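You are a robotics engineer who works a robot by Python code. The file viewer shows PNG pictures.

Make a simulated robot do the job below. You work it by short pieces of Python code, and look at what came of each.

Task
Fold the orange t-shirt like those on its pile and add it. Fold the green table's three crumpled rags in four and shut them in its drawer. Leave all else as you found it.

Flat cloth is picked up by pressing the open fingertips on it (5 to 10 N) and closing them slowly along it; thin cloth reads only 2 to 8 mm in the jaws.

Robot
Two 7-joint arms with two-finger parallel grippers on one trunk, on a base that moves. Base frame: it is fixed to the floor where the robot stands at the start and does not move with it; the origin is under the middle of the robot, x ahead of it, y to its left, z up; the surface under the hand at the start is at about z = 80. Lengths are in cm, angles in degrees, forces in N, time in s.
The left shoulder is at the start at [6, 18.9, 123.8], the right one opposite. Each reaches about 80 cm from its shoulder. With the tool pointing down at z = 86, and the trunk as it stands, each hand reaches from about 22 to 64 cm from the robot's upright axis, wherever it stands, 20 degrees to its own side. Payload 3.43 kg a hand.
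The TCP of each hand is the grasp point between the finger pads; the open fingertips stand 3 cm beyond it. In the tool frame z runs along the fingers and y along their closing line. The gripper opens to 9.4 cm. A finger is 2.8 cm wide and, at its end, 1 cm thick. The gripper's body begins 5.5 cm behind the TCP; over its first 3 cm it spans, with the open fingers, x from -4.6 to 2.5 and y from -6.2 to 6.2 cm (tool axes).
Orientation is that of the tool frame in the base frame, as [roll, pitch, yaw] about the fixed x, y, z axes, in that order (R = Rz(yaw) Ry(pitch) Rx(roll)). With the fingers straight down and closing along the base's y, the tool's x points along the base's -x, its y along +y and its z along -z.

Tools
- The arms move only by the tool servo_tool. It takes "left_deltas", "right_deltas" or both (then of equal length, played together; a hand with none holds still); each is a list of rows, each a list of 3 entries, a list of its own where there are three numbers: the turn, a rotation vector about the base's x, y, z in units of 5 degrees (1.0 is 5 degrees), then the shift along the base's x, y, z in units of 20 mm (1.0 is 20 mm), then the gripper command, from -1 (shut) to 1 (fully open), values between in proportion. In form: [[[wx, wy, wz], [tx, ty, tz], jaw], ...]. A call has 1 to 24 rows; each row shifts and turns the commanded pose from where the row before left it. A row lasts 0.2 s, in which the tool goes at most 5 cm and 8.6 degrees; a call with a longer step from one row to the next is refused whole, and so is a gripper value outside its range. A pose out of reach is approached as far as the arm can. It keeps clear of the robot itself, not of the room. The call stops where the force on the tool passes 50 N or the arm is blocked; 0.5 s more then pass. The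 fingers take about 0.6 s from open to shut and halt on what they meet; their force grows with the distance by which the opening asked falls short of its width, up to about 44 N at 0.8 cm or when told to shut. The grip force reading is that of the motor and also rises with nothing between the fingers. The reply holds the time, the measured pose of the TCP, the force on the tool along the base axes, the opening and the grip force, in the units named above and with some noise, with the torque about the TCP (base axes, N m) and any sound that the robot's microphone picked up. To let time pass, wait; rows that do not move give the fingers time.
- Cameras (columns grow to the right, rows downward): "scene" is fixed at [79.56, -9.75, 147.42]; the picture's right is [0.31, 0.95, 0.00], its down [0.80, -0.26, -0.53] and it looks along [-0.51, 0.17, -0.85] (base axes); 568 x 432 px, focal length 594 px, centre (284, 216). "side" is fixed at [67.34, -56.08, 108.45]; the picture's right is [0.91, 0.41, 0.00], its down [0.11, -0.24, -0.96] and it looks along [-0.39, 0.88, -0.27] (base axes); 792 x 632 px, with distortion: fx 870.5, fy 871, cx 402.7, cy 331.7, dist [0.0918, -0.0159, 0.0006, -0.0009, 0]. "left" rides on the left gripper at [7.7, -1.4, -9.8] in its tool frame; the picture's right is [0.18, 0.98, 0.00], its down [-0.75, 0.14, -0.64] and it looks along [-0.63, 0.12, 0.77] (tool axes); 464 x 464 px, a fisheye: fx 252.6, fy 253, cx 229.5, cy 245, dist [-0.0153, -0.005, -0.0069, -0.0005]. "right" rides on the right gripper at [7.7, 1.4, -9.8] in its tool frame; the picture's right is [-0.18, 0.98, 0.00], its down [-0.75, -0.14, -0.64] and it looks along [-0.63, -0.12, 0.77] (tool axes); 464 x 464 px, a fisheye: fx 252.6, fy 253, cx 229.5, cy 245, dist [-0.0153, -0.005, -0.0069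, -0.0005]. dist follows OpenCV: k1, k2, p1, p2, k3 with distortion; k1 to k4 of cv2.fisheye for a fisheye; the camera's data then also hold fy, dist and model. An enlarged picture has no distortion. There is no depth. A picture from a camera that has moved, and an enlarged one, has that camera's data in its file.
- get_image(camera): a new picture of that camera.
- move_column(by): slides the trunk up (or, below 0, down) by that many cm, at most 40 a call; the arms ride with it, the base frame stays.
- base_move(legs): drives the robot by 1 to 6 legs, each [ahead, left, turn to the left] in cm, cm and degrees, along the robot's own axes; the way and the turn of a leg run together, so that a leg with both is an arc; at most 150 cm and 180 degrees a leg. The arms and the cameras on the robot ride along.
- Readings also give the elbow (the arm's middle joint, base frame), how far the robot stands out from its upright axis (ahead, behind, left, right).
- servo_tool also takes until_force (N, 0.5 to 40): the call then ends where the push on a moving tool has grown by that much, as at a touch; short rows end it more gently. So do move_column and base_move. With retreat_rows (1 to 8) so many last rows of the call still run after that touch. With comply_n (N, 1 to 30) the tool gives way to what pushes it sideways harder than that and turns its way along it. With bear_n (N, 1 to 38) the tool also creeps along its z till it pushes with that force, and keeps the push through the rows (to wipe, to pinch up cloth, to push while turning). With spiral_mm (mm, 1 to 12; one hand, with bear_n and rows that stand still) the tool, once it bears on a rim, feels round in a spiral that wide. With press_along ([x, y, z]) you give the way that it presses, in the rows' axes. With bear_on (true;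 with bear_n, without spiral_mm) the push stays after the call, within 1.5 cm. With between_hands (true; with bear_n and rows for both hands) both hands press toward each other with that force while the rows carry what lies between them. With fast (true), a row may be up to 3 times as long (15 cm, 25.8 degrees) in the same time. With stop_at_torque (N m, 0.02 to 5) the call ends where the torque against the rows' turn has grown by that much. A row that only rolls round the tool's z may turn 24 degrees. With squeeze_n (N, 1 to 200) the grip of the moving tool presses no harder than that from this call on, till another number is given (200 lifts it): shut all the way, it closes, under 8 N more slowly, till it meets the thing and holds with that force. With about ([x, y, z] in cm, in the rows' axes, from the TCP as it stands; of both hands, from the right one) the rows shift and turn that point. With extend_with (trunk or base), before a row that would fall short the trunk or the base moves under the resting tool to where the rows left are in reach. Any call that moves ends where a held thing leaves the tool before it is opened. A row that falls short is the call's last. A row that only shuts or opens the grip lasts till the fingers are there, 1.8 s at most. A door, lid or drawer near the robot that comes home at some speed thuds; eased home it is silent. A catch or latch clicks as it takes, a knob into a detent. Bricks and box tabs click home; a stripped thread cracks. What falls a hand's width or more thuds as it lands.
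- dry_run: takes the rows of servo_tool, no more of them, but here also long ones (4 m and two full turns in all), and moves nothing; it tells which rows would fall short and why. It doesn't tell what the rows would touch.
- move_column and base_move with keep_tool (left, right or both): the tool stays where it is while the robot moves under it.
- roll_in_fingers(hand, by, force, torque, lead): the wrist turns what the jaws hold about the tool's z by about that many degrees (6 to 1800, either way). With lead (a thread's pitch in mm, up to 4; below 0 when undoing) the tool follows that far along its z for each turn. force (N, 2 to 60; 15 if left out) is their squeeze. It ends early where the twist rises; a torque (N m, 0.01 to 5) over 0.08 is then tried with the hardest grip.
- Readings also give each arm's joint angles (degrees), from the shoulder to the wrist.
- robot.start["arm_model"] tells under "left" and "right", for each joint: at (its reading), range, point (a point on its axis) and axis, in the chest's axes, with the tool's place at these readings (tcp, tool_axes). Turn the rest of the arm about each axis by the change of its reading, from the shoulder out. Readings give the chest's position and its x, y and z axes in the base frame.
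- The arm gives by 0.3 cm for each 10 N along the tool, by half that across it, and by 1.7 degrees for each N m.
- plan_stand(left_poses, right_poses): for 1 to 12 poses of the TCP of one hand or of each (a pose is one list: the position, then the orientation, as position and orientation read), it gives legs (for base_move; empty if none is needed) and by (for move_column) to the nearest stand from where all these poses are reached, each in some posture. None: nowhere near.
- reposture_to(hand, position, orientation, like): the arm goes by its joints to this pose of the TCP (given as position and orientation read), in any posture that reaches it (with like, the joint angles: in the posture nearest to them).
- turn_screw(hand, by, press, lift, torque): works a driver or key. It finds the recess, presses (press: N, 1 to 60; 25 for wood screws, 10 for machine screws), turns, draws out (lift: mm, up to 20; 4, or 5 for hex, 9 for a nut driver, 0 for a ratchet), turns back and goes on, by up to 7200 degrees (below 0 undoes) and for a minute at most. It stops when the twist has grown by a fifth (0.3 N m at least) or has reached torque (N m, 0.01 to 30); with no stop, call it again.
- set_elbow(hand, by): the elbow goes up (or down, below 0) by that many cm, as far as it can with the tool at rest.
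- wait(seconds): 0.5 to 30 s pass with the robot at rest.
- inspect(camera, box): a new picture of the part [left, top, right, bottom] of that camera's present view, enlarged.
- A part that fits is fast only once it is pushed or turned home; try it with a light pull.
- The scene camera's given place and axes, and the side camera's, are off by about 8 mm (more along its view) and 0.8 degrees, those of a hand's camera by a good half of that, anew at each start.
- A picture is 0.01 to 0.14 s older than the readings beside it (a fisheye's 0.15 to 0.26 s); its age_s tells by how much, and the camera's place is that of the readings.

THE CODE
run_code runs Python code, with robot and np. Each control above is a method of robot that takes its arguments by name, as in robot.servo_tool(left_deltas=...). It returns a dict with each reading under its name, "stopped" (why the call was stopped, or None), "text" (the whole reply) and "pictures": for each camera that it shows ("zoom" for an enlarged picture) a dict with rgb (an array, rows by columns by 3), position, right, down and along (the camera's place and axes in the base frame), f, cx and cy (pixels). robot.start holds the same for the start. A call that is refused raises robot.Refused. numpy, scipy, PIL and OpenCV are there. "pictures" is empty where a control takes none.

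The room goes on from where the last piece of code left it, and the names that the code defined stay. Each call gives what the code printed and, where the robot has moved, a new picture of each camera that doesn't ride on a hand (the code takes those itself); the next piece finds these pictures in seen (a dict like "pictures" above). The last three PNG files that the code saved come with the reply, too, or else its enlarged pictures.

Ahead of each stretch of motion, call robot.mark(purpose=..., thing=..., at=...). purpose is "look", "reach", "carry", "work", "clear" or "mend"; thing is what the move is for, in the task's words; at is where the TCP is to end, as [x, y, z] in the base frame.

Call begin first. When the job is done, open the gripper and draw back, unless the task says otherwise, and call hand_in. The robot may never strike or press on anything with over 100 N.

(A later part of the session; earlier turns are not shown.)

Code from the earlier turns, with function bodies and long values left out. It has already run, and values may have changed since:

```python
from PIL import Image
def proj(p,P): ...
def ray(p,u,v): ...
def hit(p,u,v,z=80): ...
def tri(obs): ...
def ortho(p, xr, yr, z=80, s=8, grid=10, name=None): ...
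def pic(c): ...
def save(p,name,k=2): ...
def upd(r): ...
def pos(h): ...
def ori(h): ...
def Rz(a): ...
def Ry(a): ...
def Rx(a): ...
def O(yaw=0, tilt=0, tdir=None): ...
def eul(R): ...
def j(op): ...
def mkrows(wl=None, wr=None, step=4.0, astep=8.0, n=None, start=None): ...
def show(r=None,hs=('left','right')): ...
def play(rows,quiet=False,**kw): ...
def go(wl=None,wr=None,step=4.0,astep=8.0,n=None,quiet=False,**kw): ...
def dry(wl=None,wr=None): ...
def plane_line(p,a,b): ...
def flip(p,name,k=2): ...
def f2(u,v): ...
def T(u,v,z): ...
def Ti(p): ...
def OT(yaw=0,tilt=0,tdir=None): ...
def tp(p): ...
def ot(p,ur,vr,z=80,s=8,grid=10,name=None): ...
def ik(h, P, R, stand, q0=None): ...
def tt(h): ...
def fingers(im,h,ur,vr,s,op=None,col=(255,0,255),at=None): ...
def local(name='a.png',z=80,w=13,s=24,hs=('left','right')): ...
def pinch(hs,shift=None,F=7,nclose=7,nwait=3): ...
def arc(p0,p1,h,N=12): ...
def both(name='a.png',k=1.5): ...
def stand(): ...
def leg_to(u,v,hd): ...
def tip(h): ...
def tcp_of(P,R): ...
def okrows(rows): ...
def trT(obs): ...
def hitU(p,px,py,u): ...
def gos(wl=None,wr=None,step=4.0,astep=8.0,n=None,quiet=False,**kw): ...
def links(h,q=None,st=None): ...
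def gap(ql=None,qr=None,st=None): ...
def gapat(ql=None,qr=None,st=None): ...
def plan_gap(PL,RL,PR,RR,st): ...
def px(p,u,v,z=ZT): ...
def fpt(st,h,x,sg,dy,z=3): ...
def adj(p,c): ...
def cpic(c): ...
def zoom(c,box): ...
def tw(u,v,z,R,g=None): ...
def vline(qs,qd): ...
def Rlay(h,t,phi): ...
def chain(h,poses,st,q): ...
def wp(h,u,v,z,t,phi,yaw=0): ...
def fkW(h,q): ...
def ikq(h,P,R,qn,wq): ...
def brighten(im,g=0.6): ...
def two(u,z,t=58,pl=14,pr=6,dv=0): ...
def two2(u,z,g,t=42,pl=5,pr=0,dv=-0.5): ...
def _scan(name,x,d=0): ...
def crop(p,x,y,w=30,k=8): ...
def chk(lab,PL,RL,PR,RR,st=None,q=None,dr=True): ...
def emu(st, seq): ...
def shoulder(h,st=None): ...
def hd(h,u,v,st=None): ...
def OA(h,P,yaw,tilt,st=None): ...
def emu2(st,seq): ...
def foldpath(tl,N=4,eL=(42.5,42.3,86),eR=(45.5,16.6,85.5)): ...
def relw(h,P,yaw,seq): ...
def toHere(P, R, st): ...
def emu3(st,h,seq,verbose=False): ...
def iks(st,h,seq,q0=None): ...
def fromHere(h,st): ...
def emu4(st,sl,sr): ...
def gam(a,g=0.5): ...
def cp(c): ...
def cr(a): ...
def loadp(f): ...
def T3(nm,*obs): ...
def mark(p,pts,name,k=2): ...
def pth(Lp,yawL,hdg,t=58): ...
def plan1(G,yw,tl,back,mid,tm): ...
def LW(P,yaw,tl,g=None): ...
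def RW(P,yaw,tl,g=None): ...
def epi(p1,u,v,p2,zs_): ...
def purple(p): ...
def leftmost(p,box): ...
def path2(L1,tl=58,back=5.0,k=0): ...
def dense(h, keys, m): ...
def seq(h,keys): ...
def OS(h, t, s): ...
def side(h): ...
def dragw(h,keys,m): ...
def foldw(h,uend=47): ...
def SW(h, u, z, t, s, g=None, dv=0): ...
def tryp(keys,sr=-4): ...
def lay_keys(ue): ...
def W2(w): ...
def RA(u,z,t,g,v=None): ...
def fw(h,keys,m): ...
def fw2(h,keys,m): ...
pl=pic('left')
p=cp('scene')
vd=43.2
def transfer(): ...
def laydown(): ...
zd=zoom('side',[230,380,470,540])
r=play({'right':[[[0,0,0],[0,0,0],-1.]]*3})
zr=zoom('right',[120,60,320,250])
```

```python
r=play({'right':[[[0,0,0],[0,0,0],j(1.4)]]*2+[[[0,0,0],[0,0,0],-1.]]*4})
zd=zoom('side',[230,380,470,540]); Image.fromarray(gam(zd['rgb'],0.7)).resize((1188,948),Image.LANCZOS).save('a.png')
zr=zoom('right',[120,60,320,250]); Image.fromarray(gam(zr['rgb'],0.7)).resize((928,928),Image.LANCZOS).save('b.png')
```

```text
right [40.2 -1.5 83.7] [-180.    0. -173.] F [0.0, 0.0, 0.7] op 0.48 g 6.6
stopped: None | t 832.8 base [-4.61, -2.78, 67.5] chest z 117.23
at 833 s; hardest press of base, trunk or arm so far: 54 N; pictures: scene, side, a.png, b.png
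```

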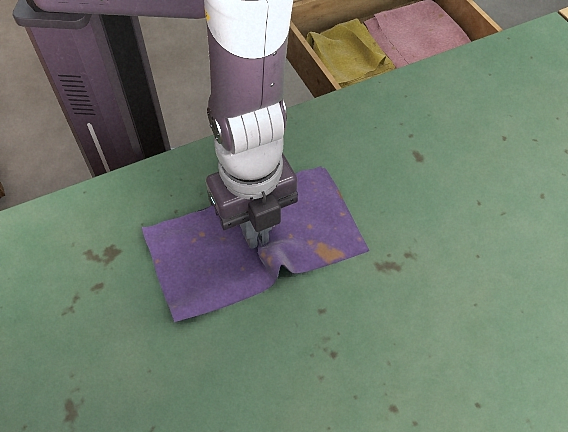

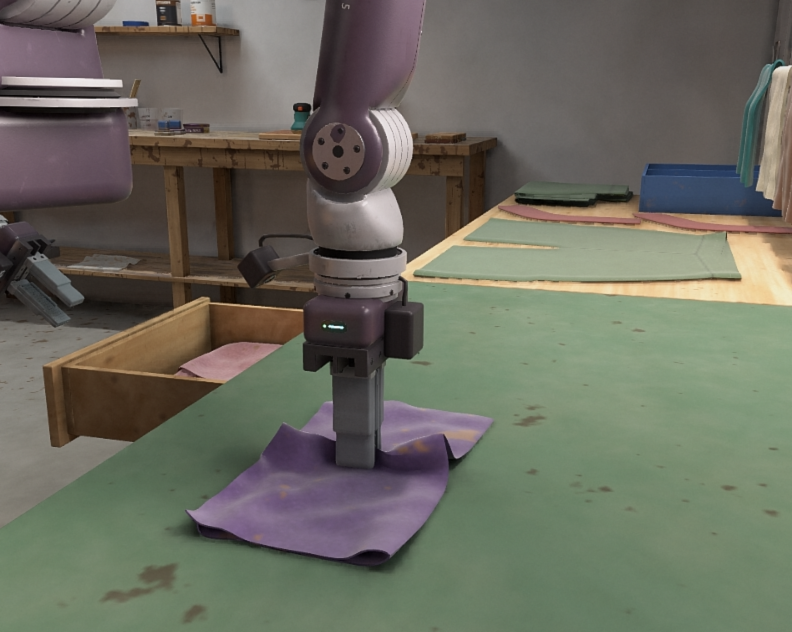

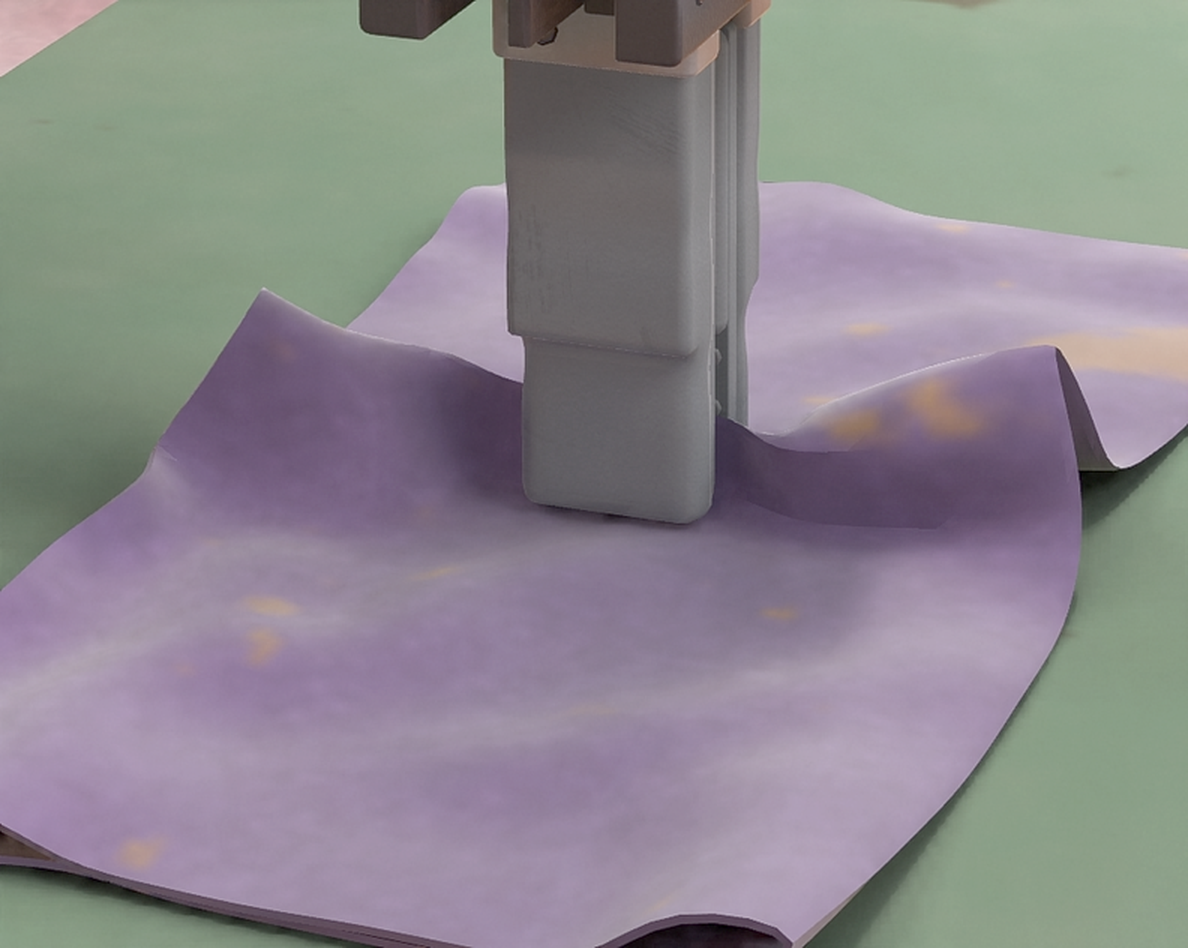

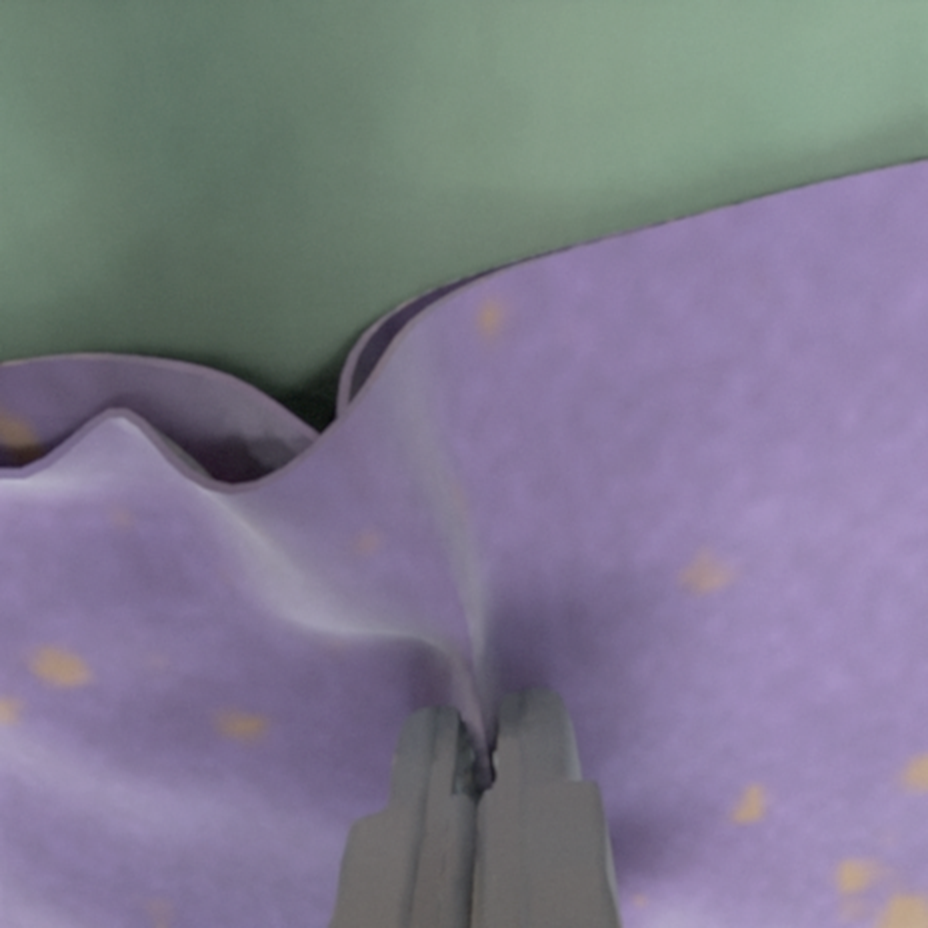

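```python
p=pic('right'); Image.fromarray(p['rgb']).resize((928,928),Image.LANCZOS).save('a.png')
z=robot.inspect(camera='right',box=[150,200,330,380])['pictures']['zoom']; Image.fromarray(z['rgb']).save('b.png')
s=pic('side'); Image.fromarray(s['rgb']).save('c.png')
```

```text
at 833 s; hardest press of base, trunk or arm so far: 54 N; pictures: a.png, b.png, c.png
```

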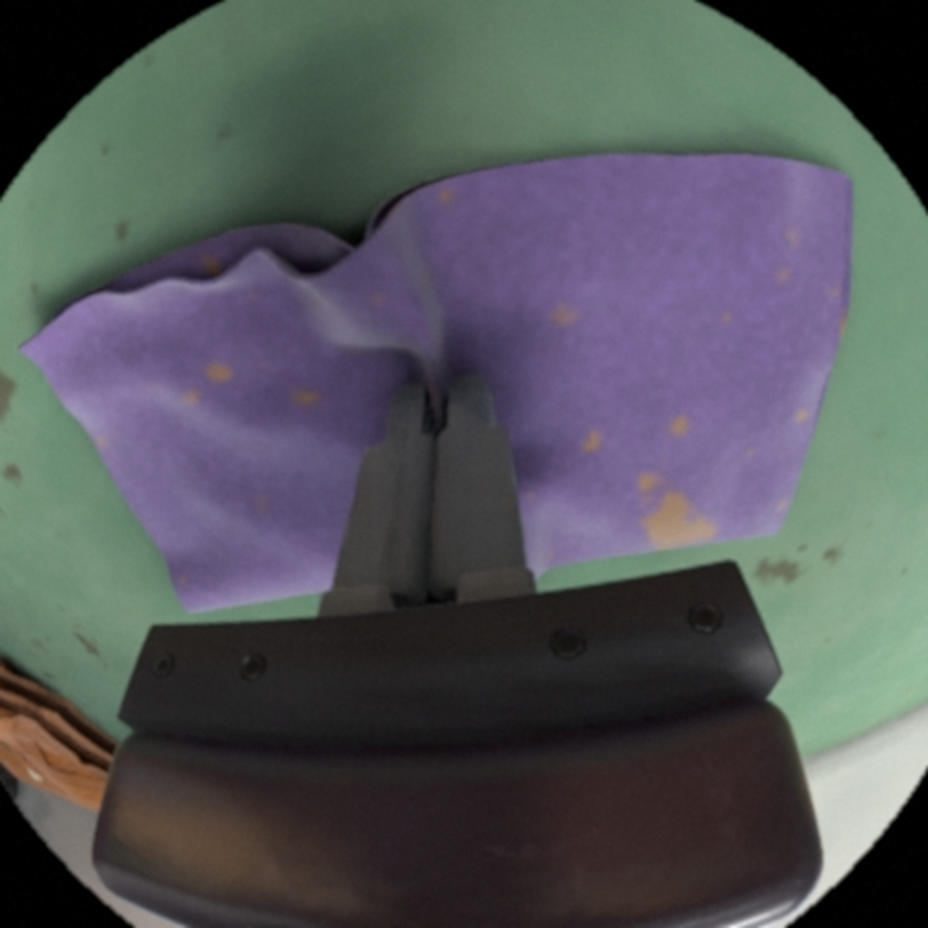

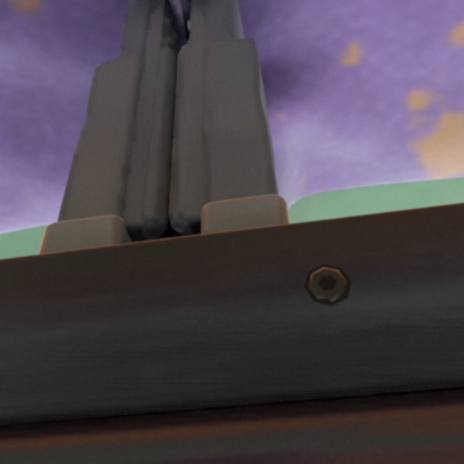

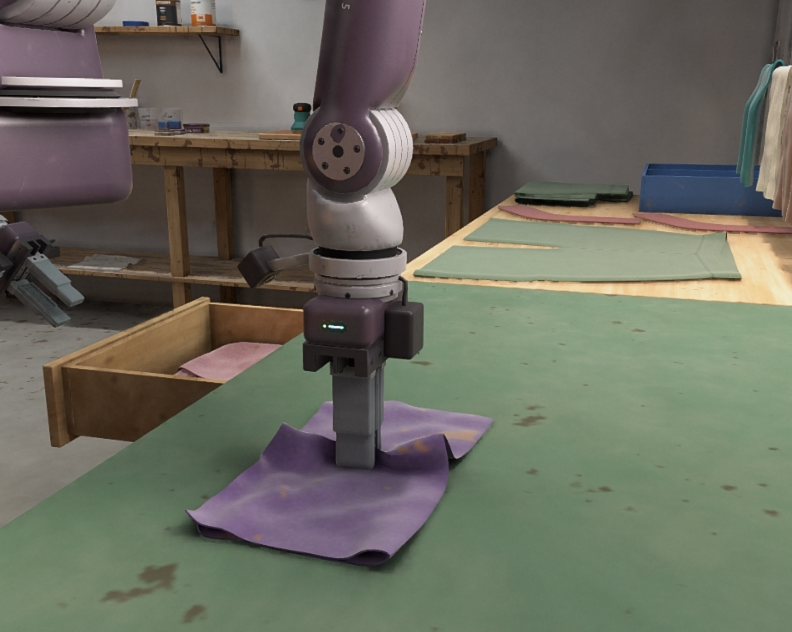

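```python
robot.mark(purpose='work',thing='purple rag',at=pos('right').tolist())
r=robot.servo_tool(right_deltas=[[[0,0,0],[0,0,0],-1.0]]*2,squeeze_n=200); upd(r); print(r['text'])
z=robot.inspect(camera='right',box=[160,130,280,250])['pictures']['zoom']; Image.fromarray(z['rgb']).save('b.png')
```

```text
time: 833.3
left_position: [-24.42, 32.5, 79.55]
left_orientation: [129.9, 0.0, 97.9]
left_ft_force: [-0.9, -1.0, -0.1]
left_mean force: [-0.89, -1.02, -0.18]
left_torque: [0.1, -0.09, 0.09]
left_opening: 3.0
left_grasp_force: 0.1
left_joint angles: [68.1, 56.4, 43.0, 88.0, -122.1, -45.9, -98.2]
left_elbow: [-40.01, 30.3, 120.0]
right_position: [40.22, -1.49, 83.68]
right_orientation: [-179.9, 0.2, -173.3]
right_ft_force: [-0.1, -0.1, 0.6]
right_mean force: [-0.08, -0.04, 0.61]
right_torque: [-0.01, -0.03, -0.02]
right_opening: 0.48
right_grasp_force: 6.4
right_joint angles: [61.6, 35.8, 37.2, 114.9, 0.7, -8.1, -1.5]
right_elbow: [40.39, -1.5, 131.51]
right joints allow a turn about the tool's z of: [330.0, -330.0]
trunk travel left (down, up): [-74.5, 24.5]
robot x, y, heading: [-4.61, -2.78, 67.5]
stands out: [29.0, 26.0, 53.0, 49.0]
chest position: [-4.68, -2.29, 117.22]
chest axes: [[0.3841, 0.9233, -0.0004], [-0.9233, 0.3841, -0.0002], [0.0, 0.0005, 1.0]]
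hardest press of base, trunk or arm so far: 54 N
stops so far: 3
at 833 s; hardest press of base, trunk or arm so far: 54 N; pictures: scene, side, b.png
```

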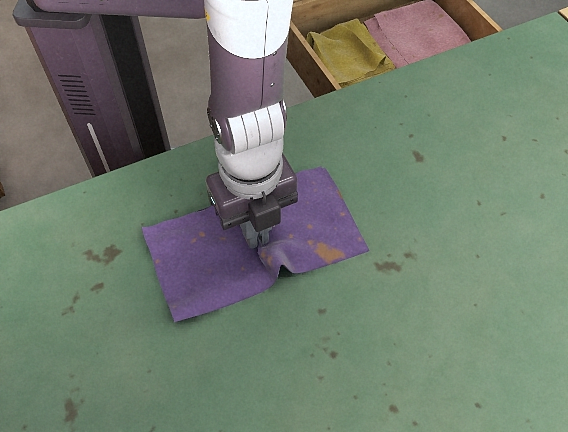

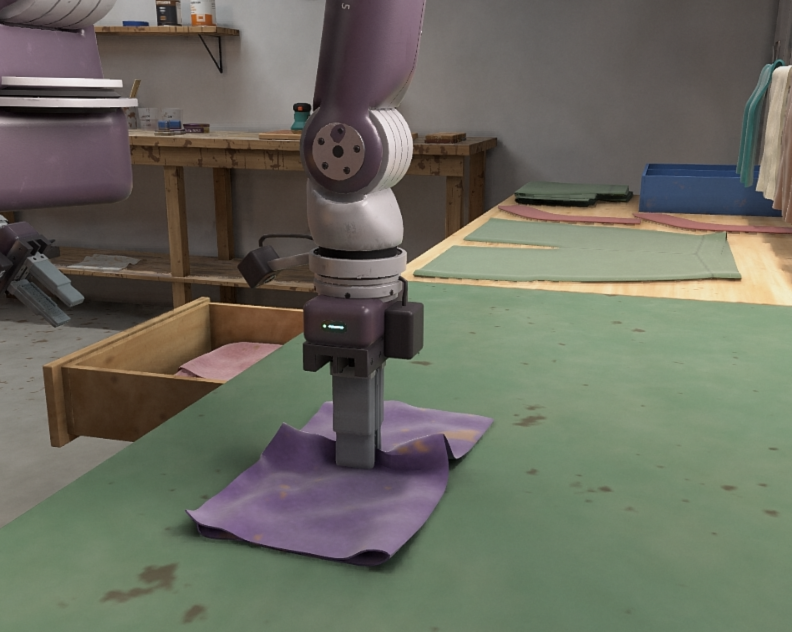

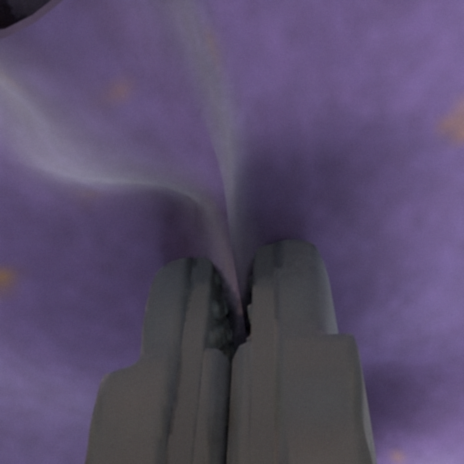

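```python
P=Ti(tip('right')); print(P)
robot.mark(purpose='work',thing='purple rag',at=tw(P[0],P[1],85.2,OT(-1))[0].tolist())
r=gos(None,[tw(P[0]+0.1,P[1],85.2,OT(-1),-1)],step=1.5)
p=pic('right'); Image.fromarray(p['rgb']).resize((928,928),Image.LANCZOS).save('a.png')
z=robot.inspect(camera='right',box=[140,70,300,230])['pictures']['zoom']; Image.fromarray(z['rgb']).save('b.png')
z=robot.inspect(camera='side',box=[200,340,520,590])['pictures']['zoom']; Image.fromarray(z['rgb']).save('c.png')
```

```text
[39.69182611 -6.73239798 80.68002285]
right [40.4 -1.5 87.8] [ 180.   -0. -174.] F [-0.4, 0.0, -0.4] op 0.48 g 5.7
stopped: None | t 834.7 base [-4.62, -2.78, 67.5] chest z 117.22
at 835 s; hardest press of base, trunk or arm so far: 54 N; pictures: scene, side, a.png, b.png, c.png
```

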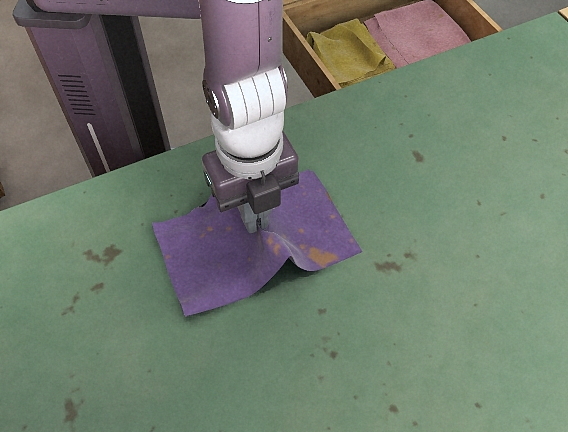

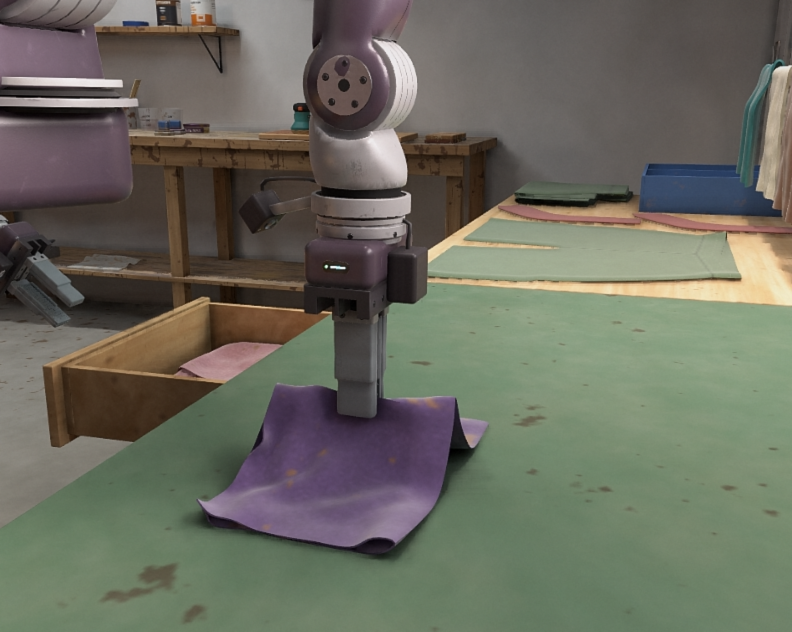

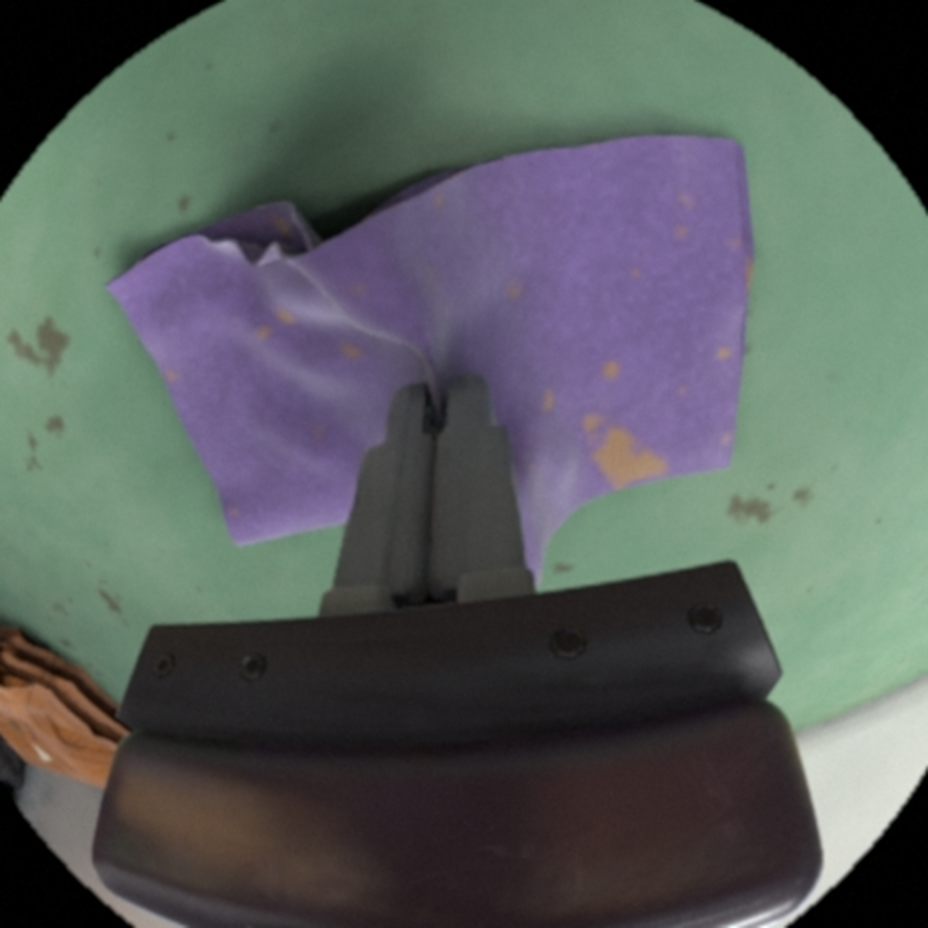

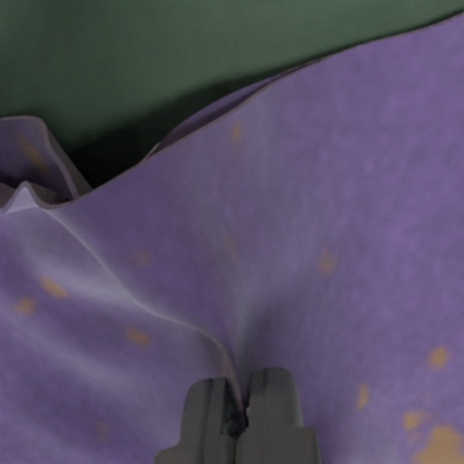

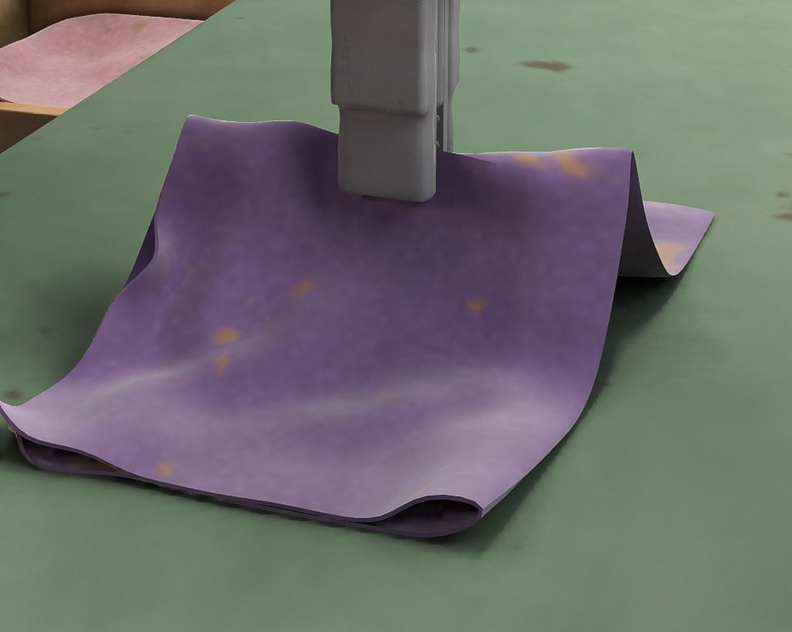

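```python
a0=robot.inspect(camera='right',box=[110,60,290,240])['pictures']['zoom']['rgb']
s0=robot.inspect(camera='side',box=[230,360,510,580])['pictures']['zoom']['rgb']
c0=robot.inspect(camera='scene',box=[220,200,340,320])['pictures']['zoom']['rgb']
r=upd(robot.wait(seconds=2.5)); show(r,('right',))
a1=robot.inspect(camera='right',box=[110,60,290,240])['pictures']['zoom']['rgb']
s1=robot.inspect(camera='side',box=[230,360,510,580])['pictures']['zoom']['rgb']
c1=robot.inspect(camera='scene',box=[220,200,340,320])['pictures']['zoom']['rgb']
Image.fromarray(np.hstack([a0,a1])).save('a.png'); Image.fromarray(np.hstack([s0,s1])).save('b.png'); Image.fromarray(np.hstack([c0,c1])).save('c.png')
```

```text
right [40.4 -1.5 87.8] [ 180.   -0. -174.] F [-0.3, 0.0, -0.3] op 0.48 g 6.1
stopped: None | t 837.3 base [-4.61, -2.78, 67.5] chest z 117.22
at 837 s; hardest press of base, trunk or arm so far: 54 N; pictures: scene, side, a.png, b.png, c.png
```

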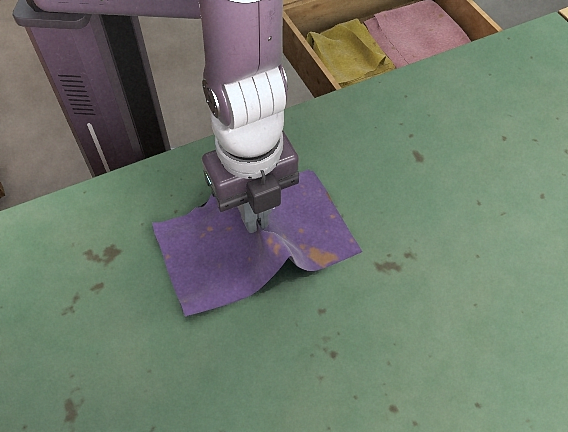

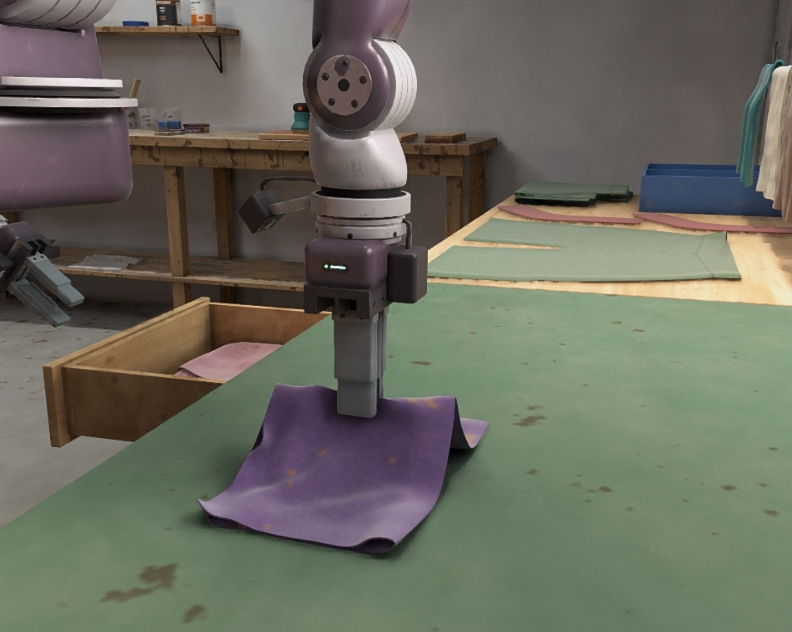

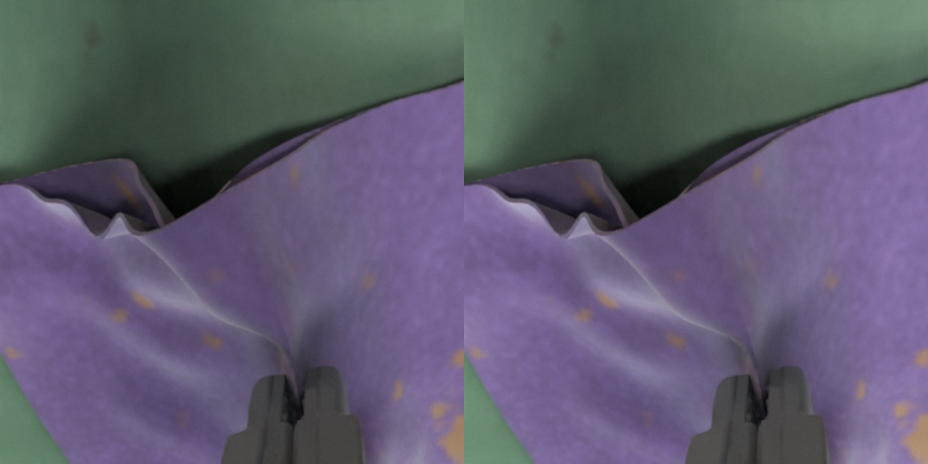

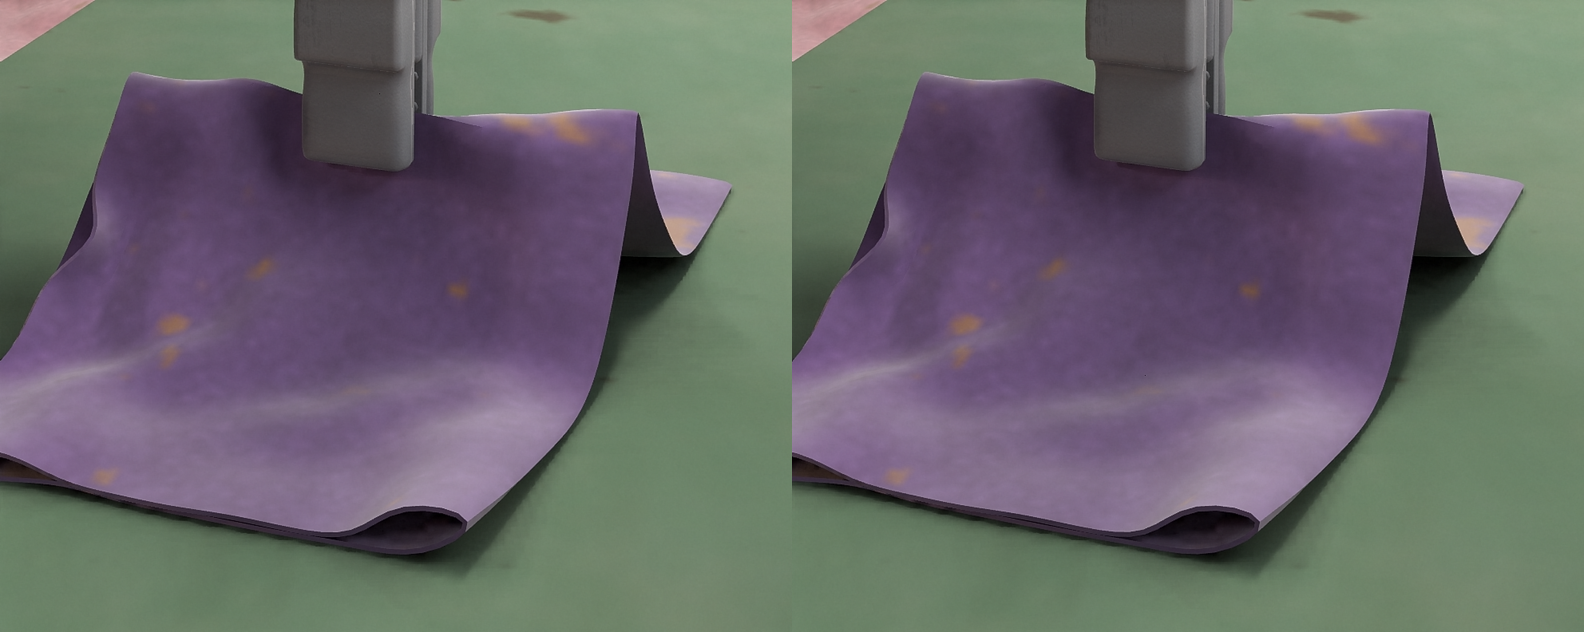

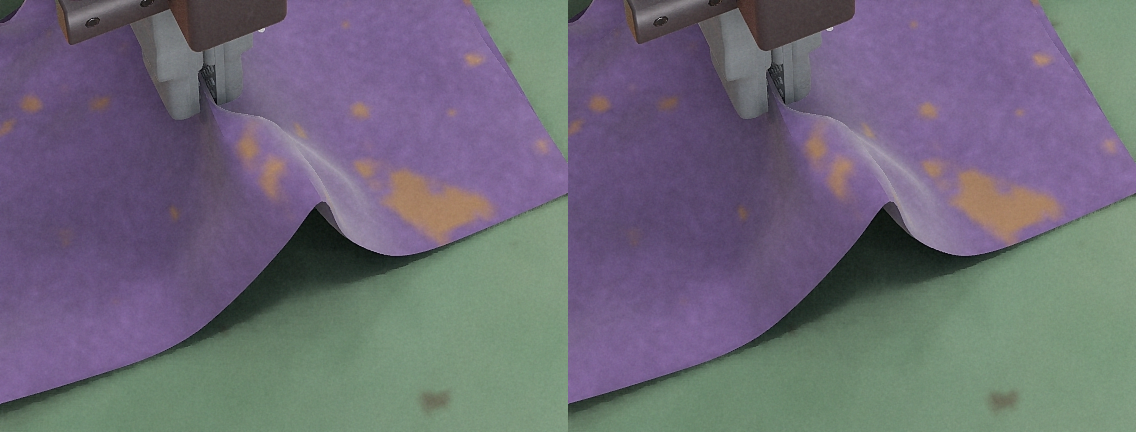

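```python
p=pic('left'); Image.fromarray(p['rgb']).resize((928,928),Image.LANCZOS).save('a.png')
print(Ti(np.array(p['position'])), proj(p,T(33,-6.7,83)))
```

```text
[-28.45397395  43.05230733  84.72      ] (np.float64(320.9550688039689), np.float64(285.69091271695544), np.True_)
at 837 s; hardest press of base, trunk or arm so far: 54 N; pictures: a.png
```

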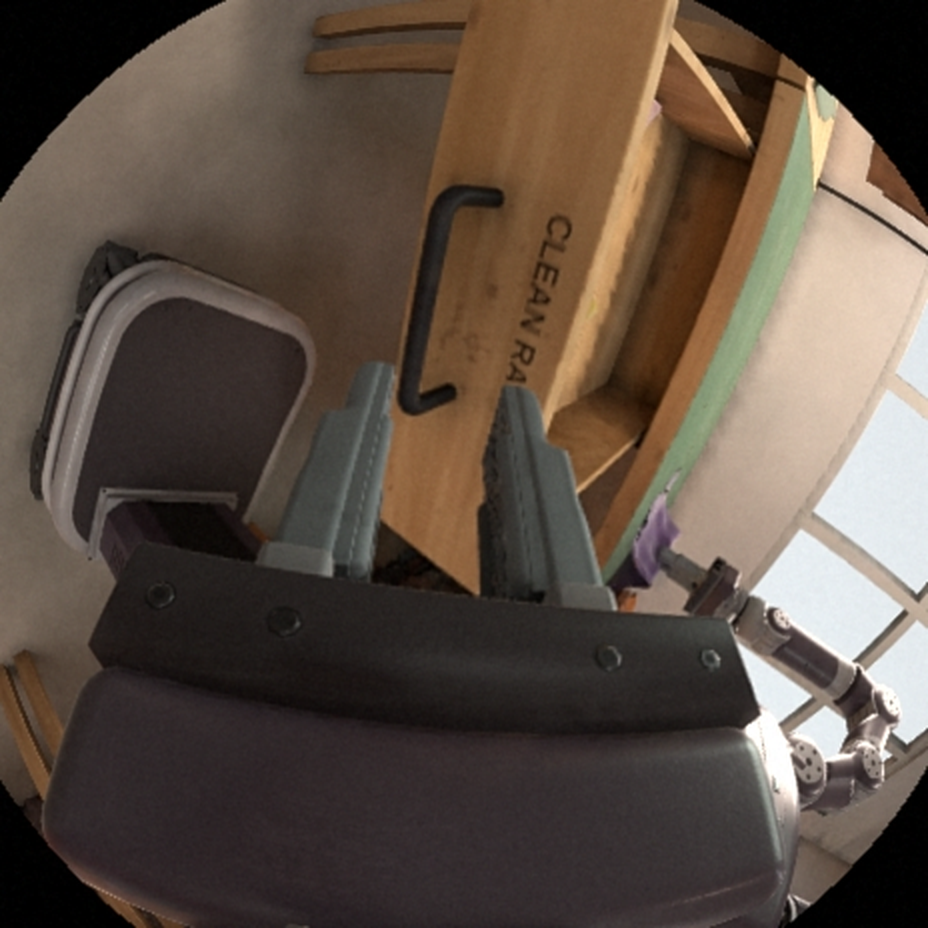

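```python
z=robot.inspect(camera='left',box=[295,245,355,305])['pictures']['zoom']['rgb']
im=Image.fromarray(z).rotate(118,resample=Image.BICUBIC).resize((928,928),Image.LANCZOS); im=Image.fromarray(gam(np.array(im))) if False else im
a=np.array(im).astype(float)/255; Image.fromarray((a**0.6*255).astype(np.uint8)).save('a.png')
```

```text
at 837 s; hardest press of base, trunk or arm so far: 54 N; pictures: a.png
```

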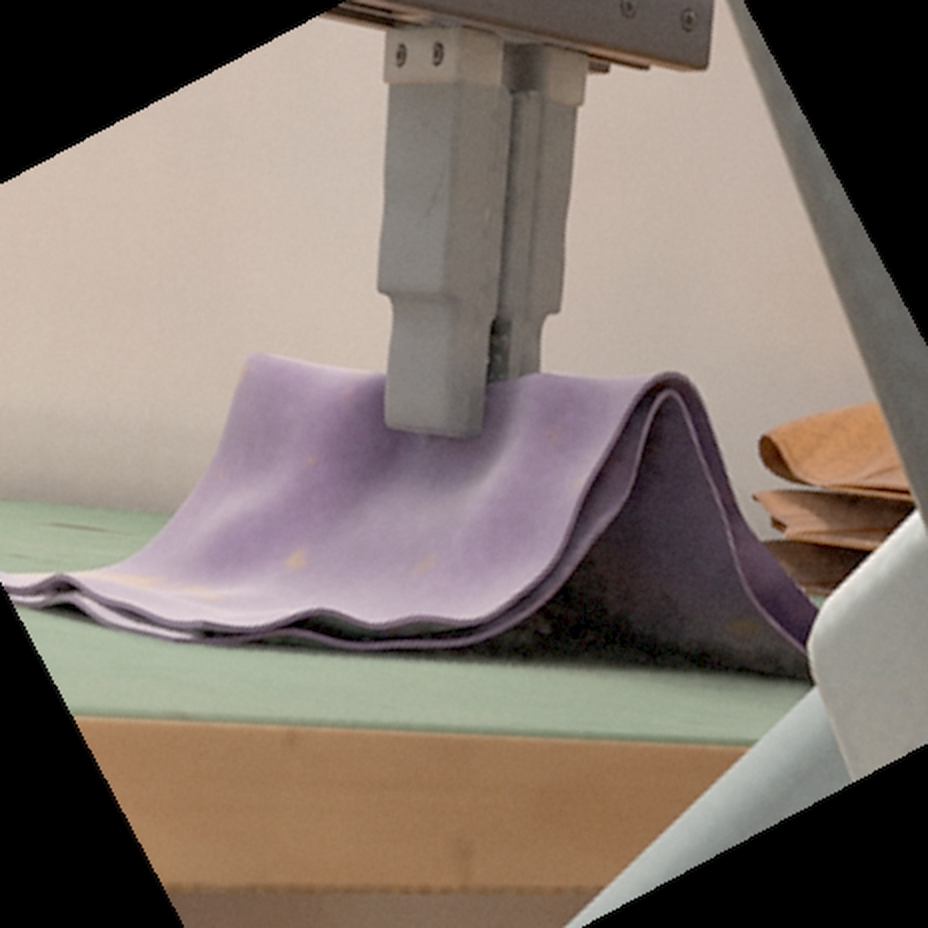

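```python
W=transfer()+laydown()
rows=mkrows(None,W,step=4.8,astep=8.4); print(len(rows['right']), okrows(rows))
rt=mkrows(None,transfer(),step=4.8,astep=8.4); print(len(rt['right']))
for w in W: print(np.round(Ti(w[0]),1))
z=zoom('scene',[290,0,500,110]); Image.fromarray(z['rgb']).save('a.png')
```

```text
27 True
21
[40.3 -6.  94. ]
[41.  -2.  97.6]
[39. 14. 98.]
[30.  31.  97.5]
[19.  41.5 97. ]
[15.5 43.2 93. ]
[15.5 43.2 85. ]
[13.8 43.2 82.9]
[10.2 43.2 81.3]
[ 6.  43.2 78.9]
[ 2.6 43.2 76.1]
[ 0.9 43.2 74.9]
at 837 s; hardest press of base, trunk or arm so far: 54 N; pictures: scene, side, a.png
```

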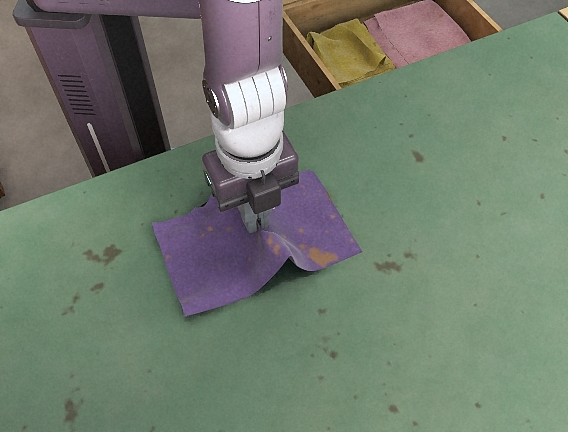

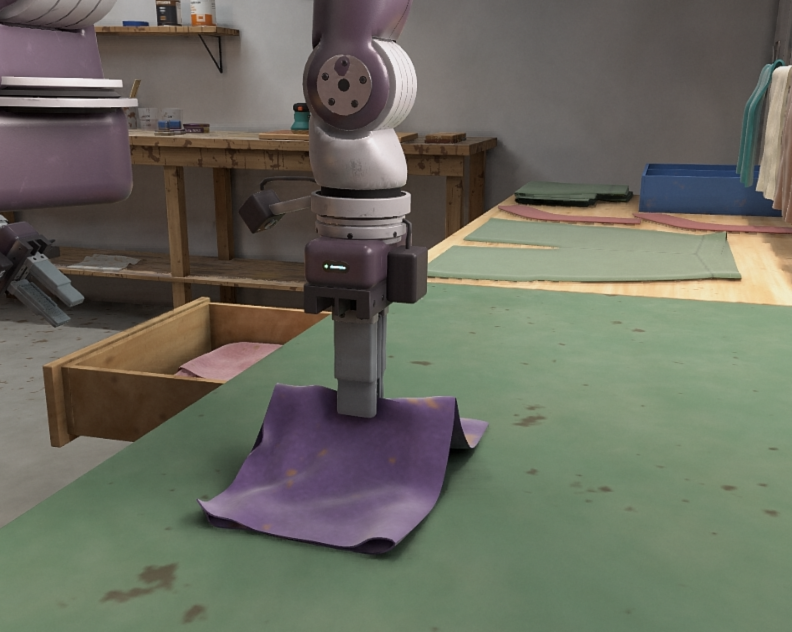

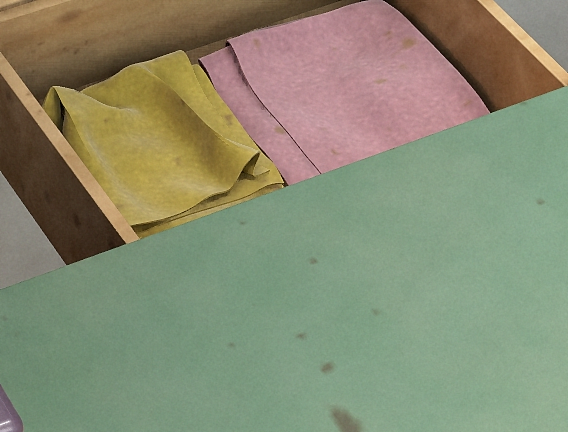

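```python
W=transfer(); W[-1]=RW((15.5,vd,84),90,0)
robot.mark(purpose='carry',thing='purple rag',at=W[-1][0].tolist())
r=gos(None,W,step=4.6,astep=8.0)
pl=pic('left'); pr=pic('right')
Image.fromarray(np.hstack([pl['rgb'],pr['rgb']])).resize((1624,812),Image.LANCZOS).save('a.png')
x,y,_=proj(pl,T(15.5,vd,78))
z=robot.inspect(camera='left',box=[int(x-60),int(y-60),int(x+60),int(y+60)])['pictures']['zoom']['rgb']
Image.fromarray(z).rotate(105,resample=Image.BICUBIC).resize((800,800),Image.LANCZOS).save('b.png')
z=robot.inspect(camera='side',box=[150,210,390,400])['pictures']['zoom']; Image.fromarray(z['rgb']).save('c.png')
```

```text
right [ 9.8 44.8 87. ] [-180.    0.  -82.] F [-0.3, 0.2, -0.3] op 0.48 g 5.5
stopped: None | t 842.6 base [-4.62, -2.78, 67.5] chest z 117.18
at 844 s; hardest press of base, trunk or arm so far: 54 N; pictures: scene, side, a.png, b.png, c.png
```

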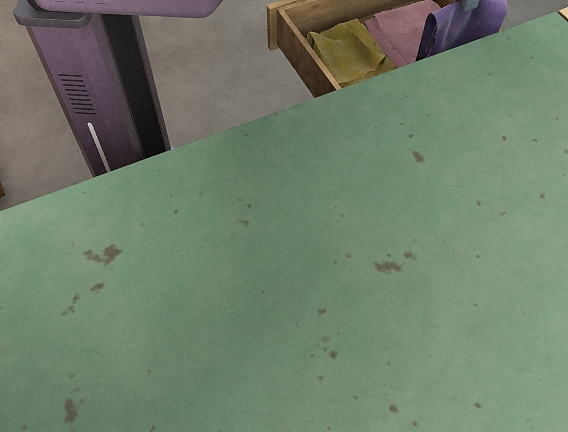

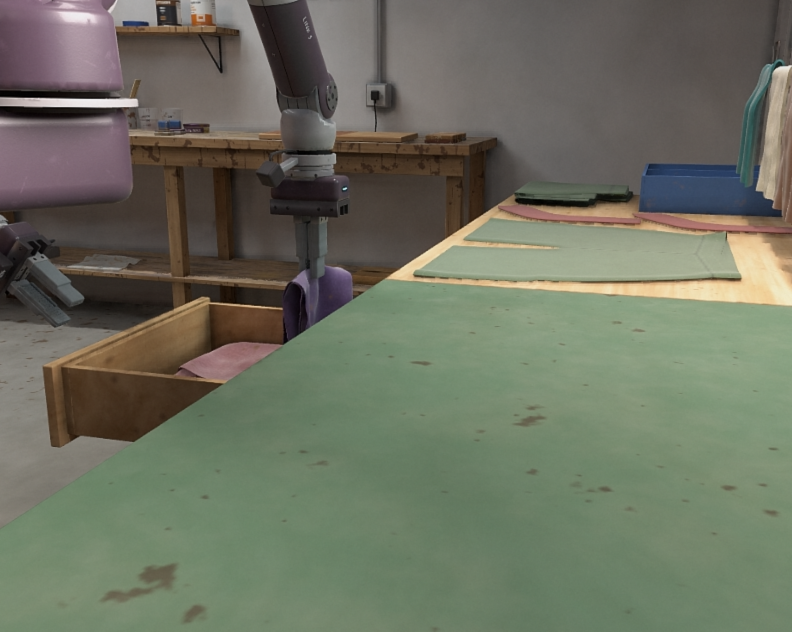

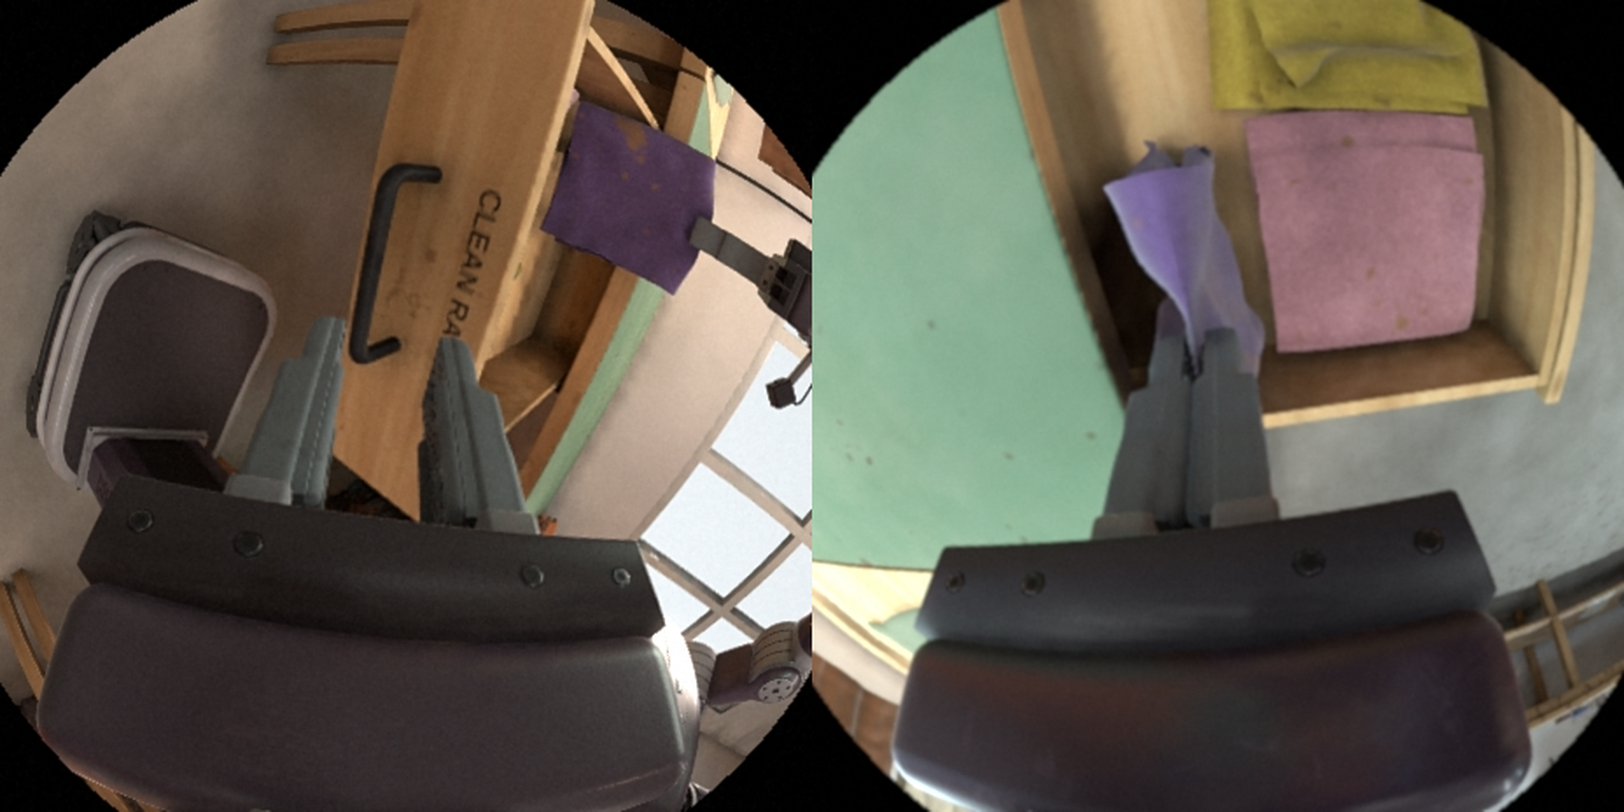

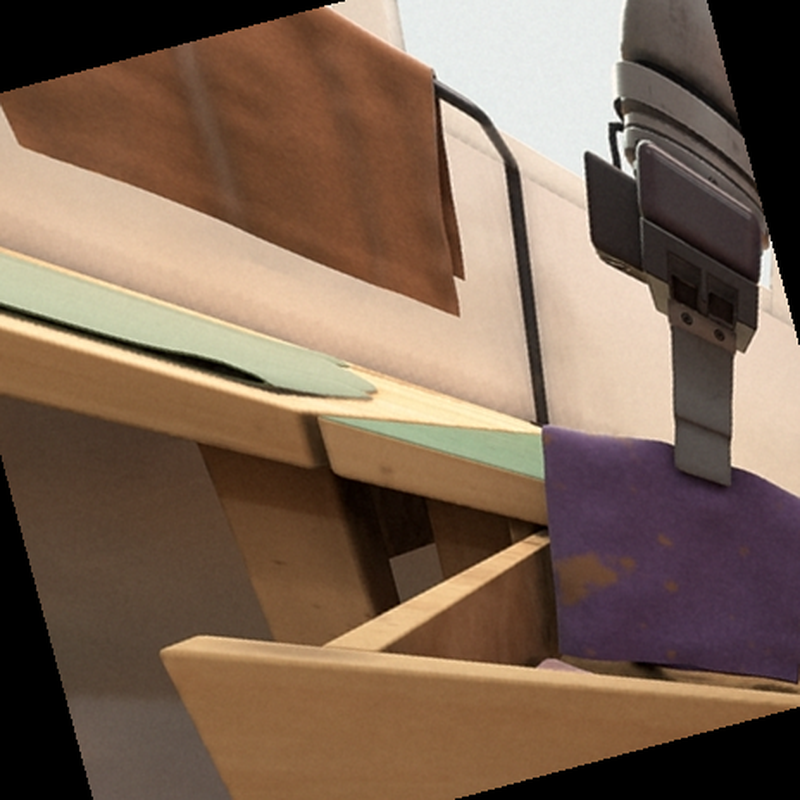

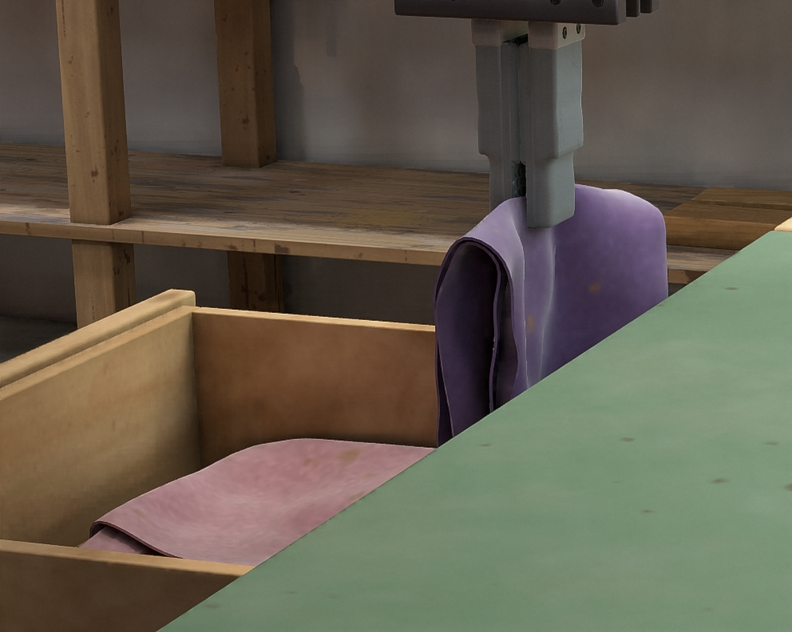

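```python
W=[tw(15.2,vd,81.8,OT(90,0,0))]+laydown()
robot.mark(purpose='carry',thing='purple rag',at=W[-1][0].tolist())
r=gos(None,W,step=2.2,astep=8.0)
pl=pic('left'); pr=pic('right')
Image.fromarray(pr['rgb']).resize((928,928),Image.LANCZOS).save('a.png')
z=zoom('scene',[330,0,520,110]); Image.fromarray(z['rgb']).save('b.png')
z=robot.inspect(camera='side',box=[130,250,350,420])['pictures']['zoom']; Image.fromarray(z['rgb']).save('c.png')
```

```text
right [-4.8 42.9 74.9] [-168.   -0.  -82.] F [-0.1, 0.4, 0.0] op 0.48 g 5.6
stopped: None | t 847.1 base [-4.61, -2.78, 67.5] chest z 117.18
at 847 s; hardest press of base, trunk or arm so far: 54 N; pictures: scene, side, a.png, b.png, c.png
```

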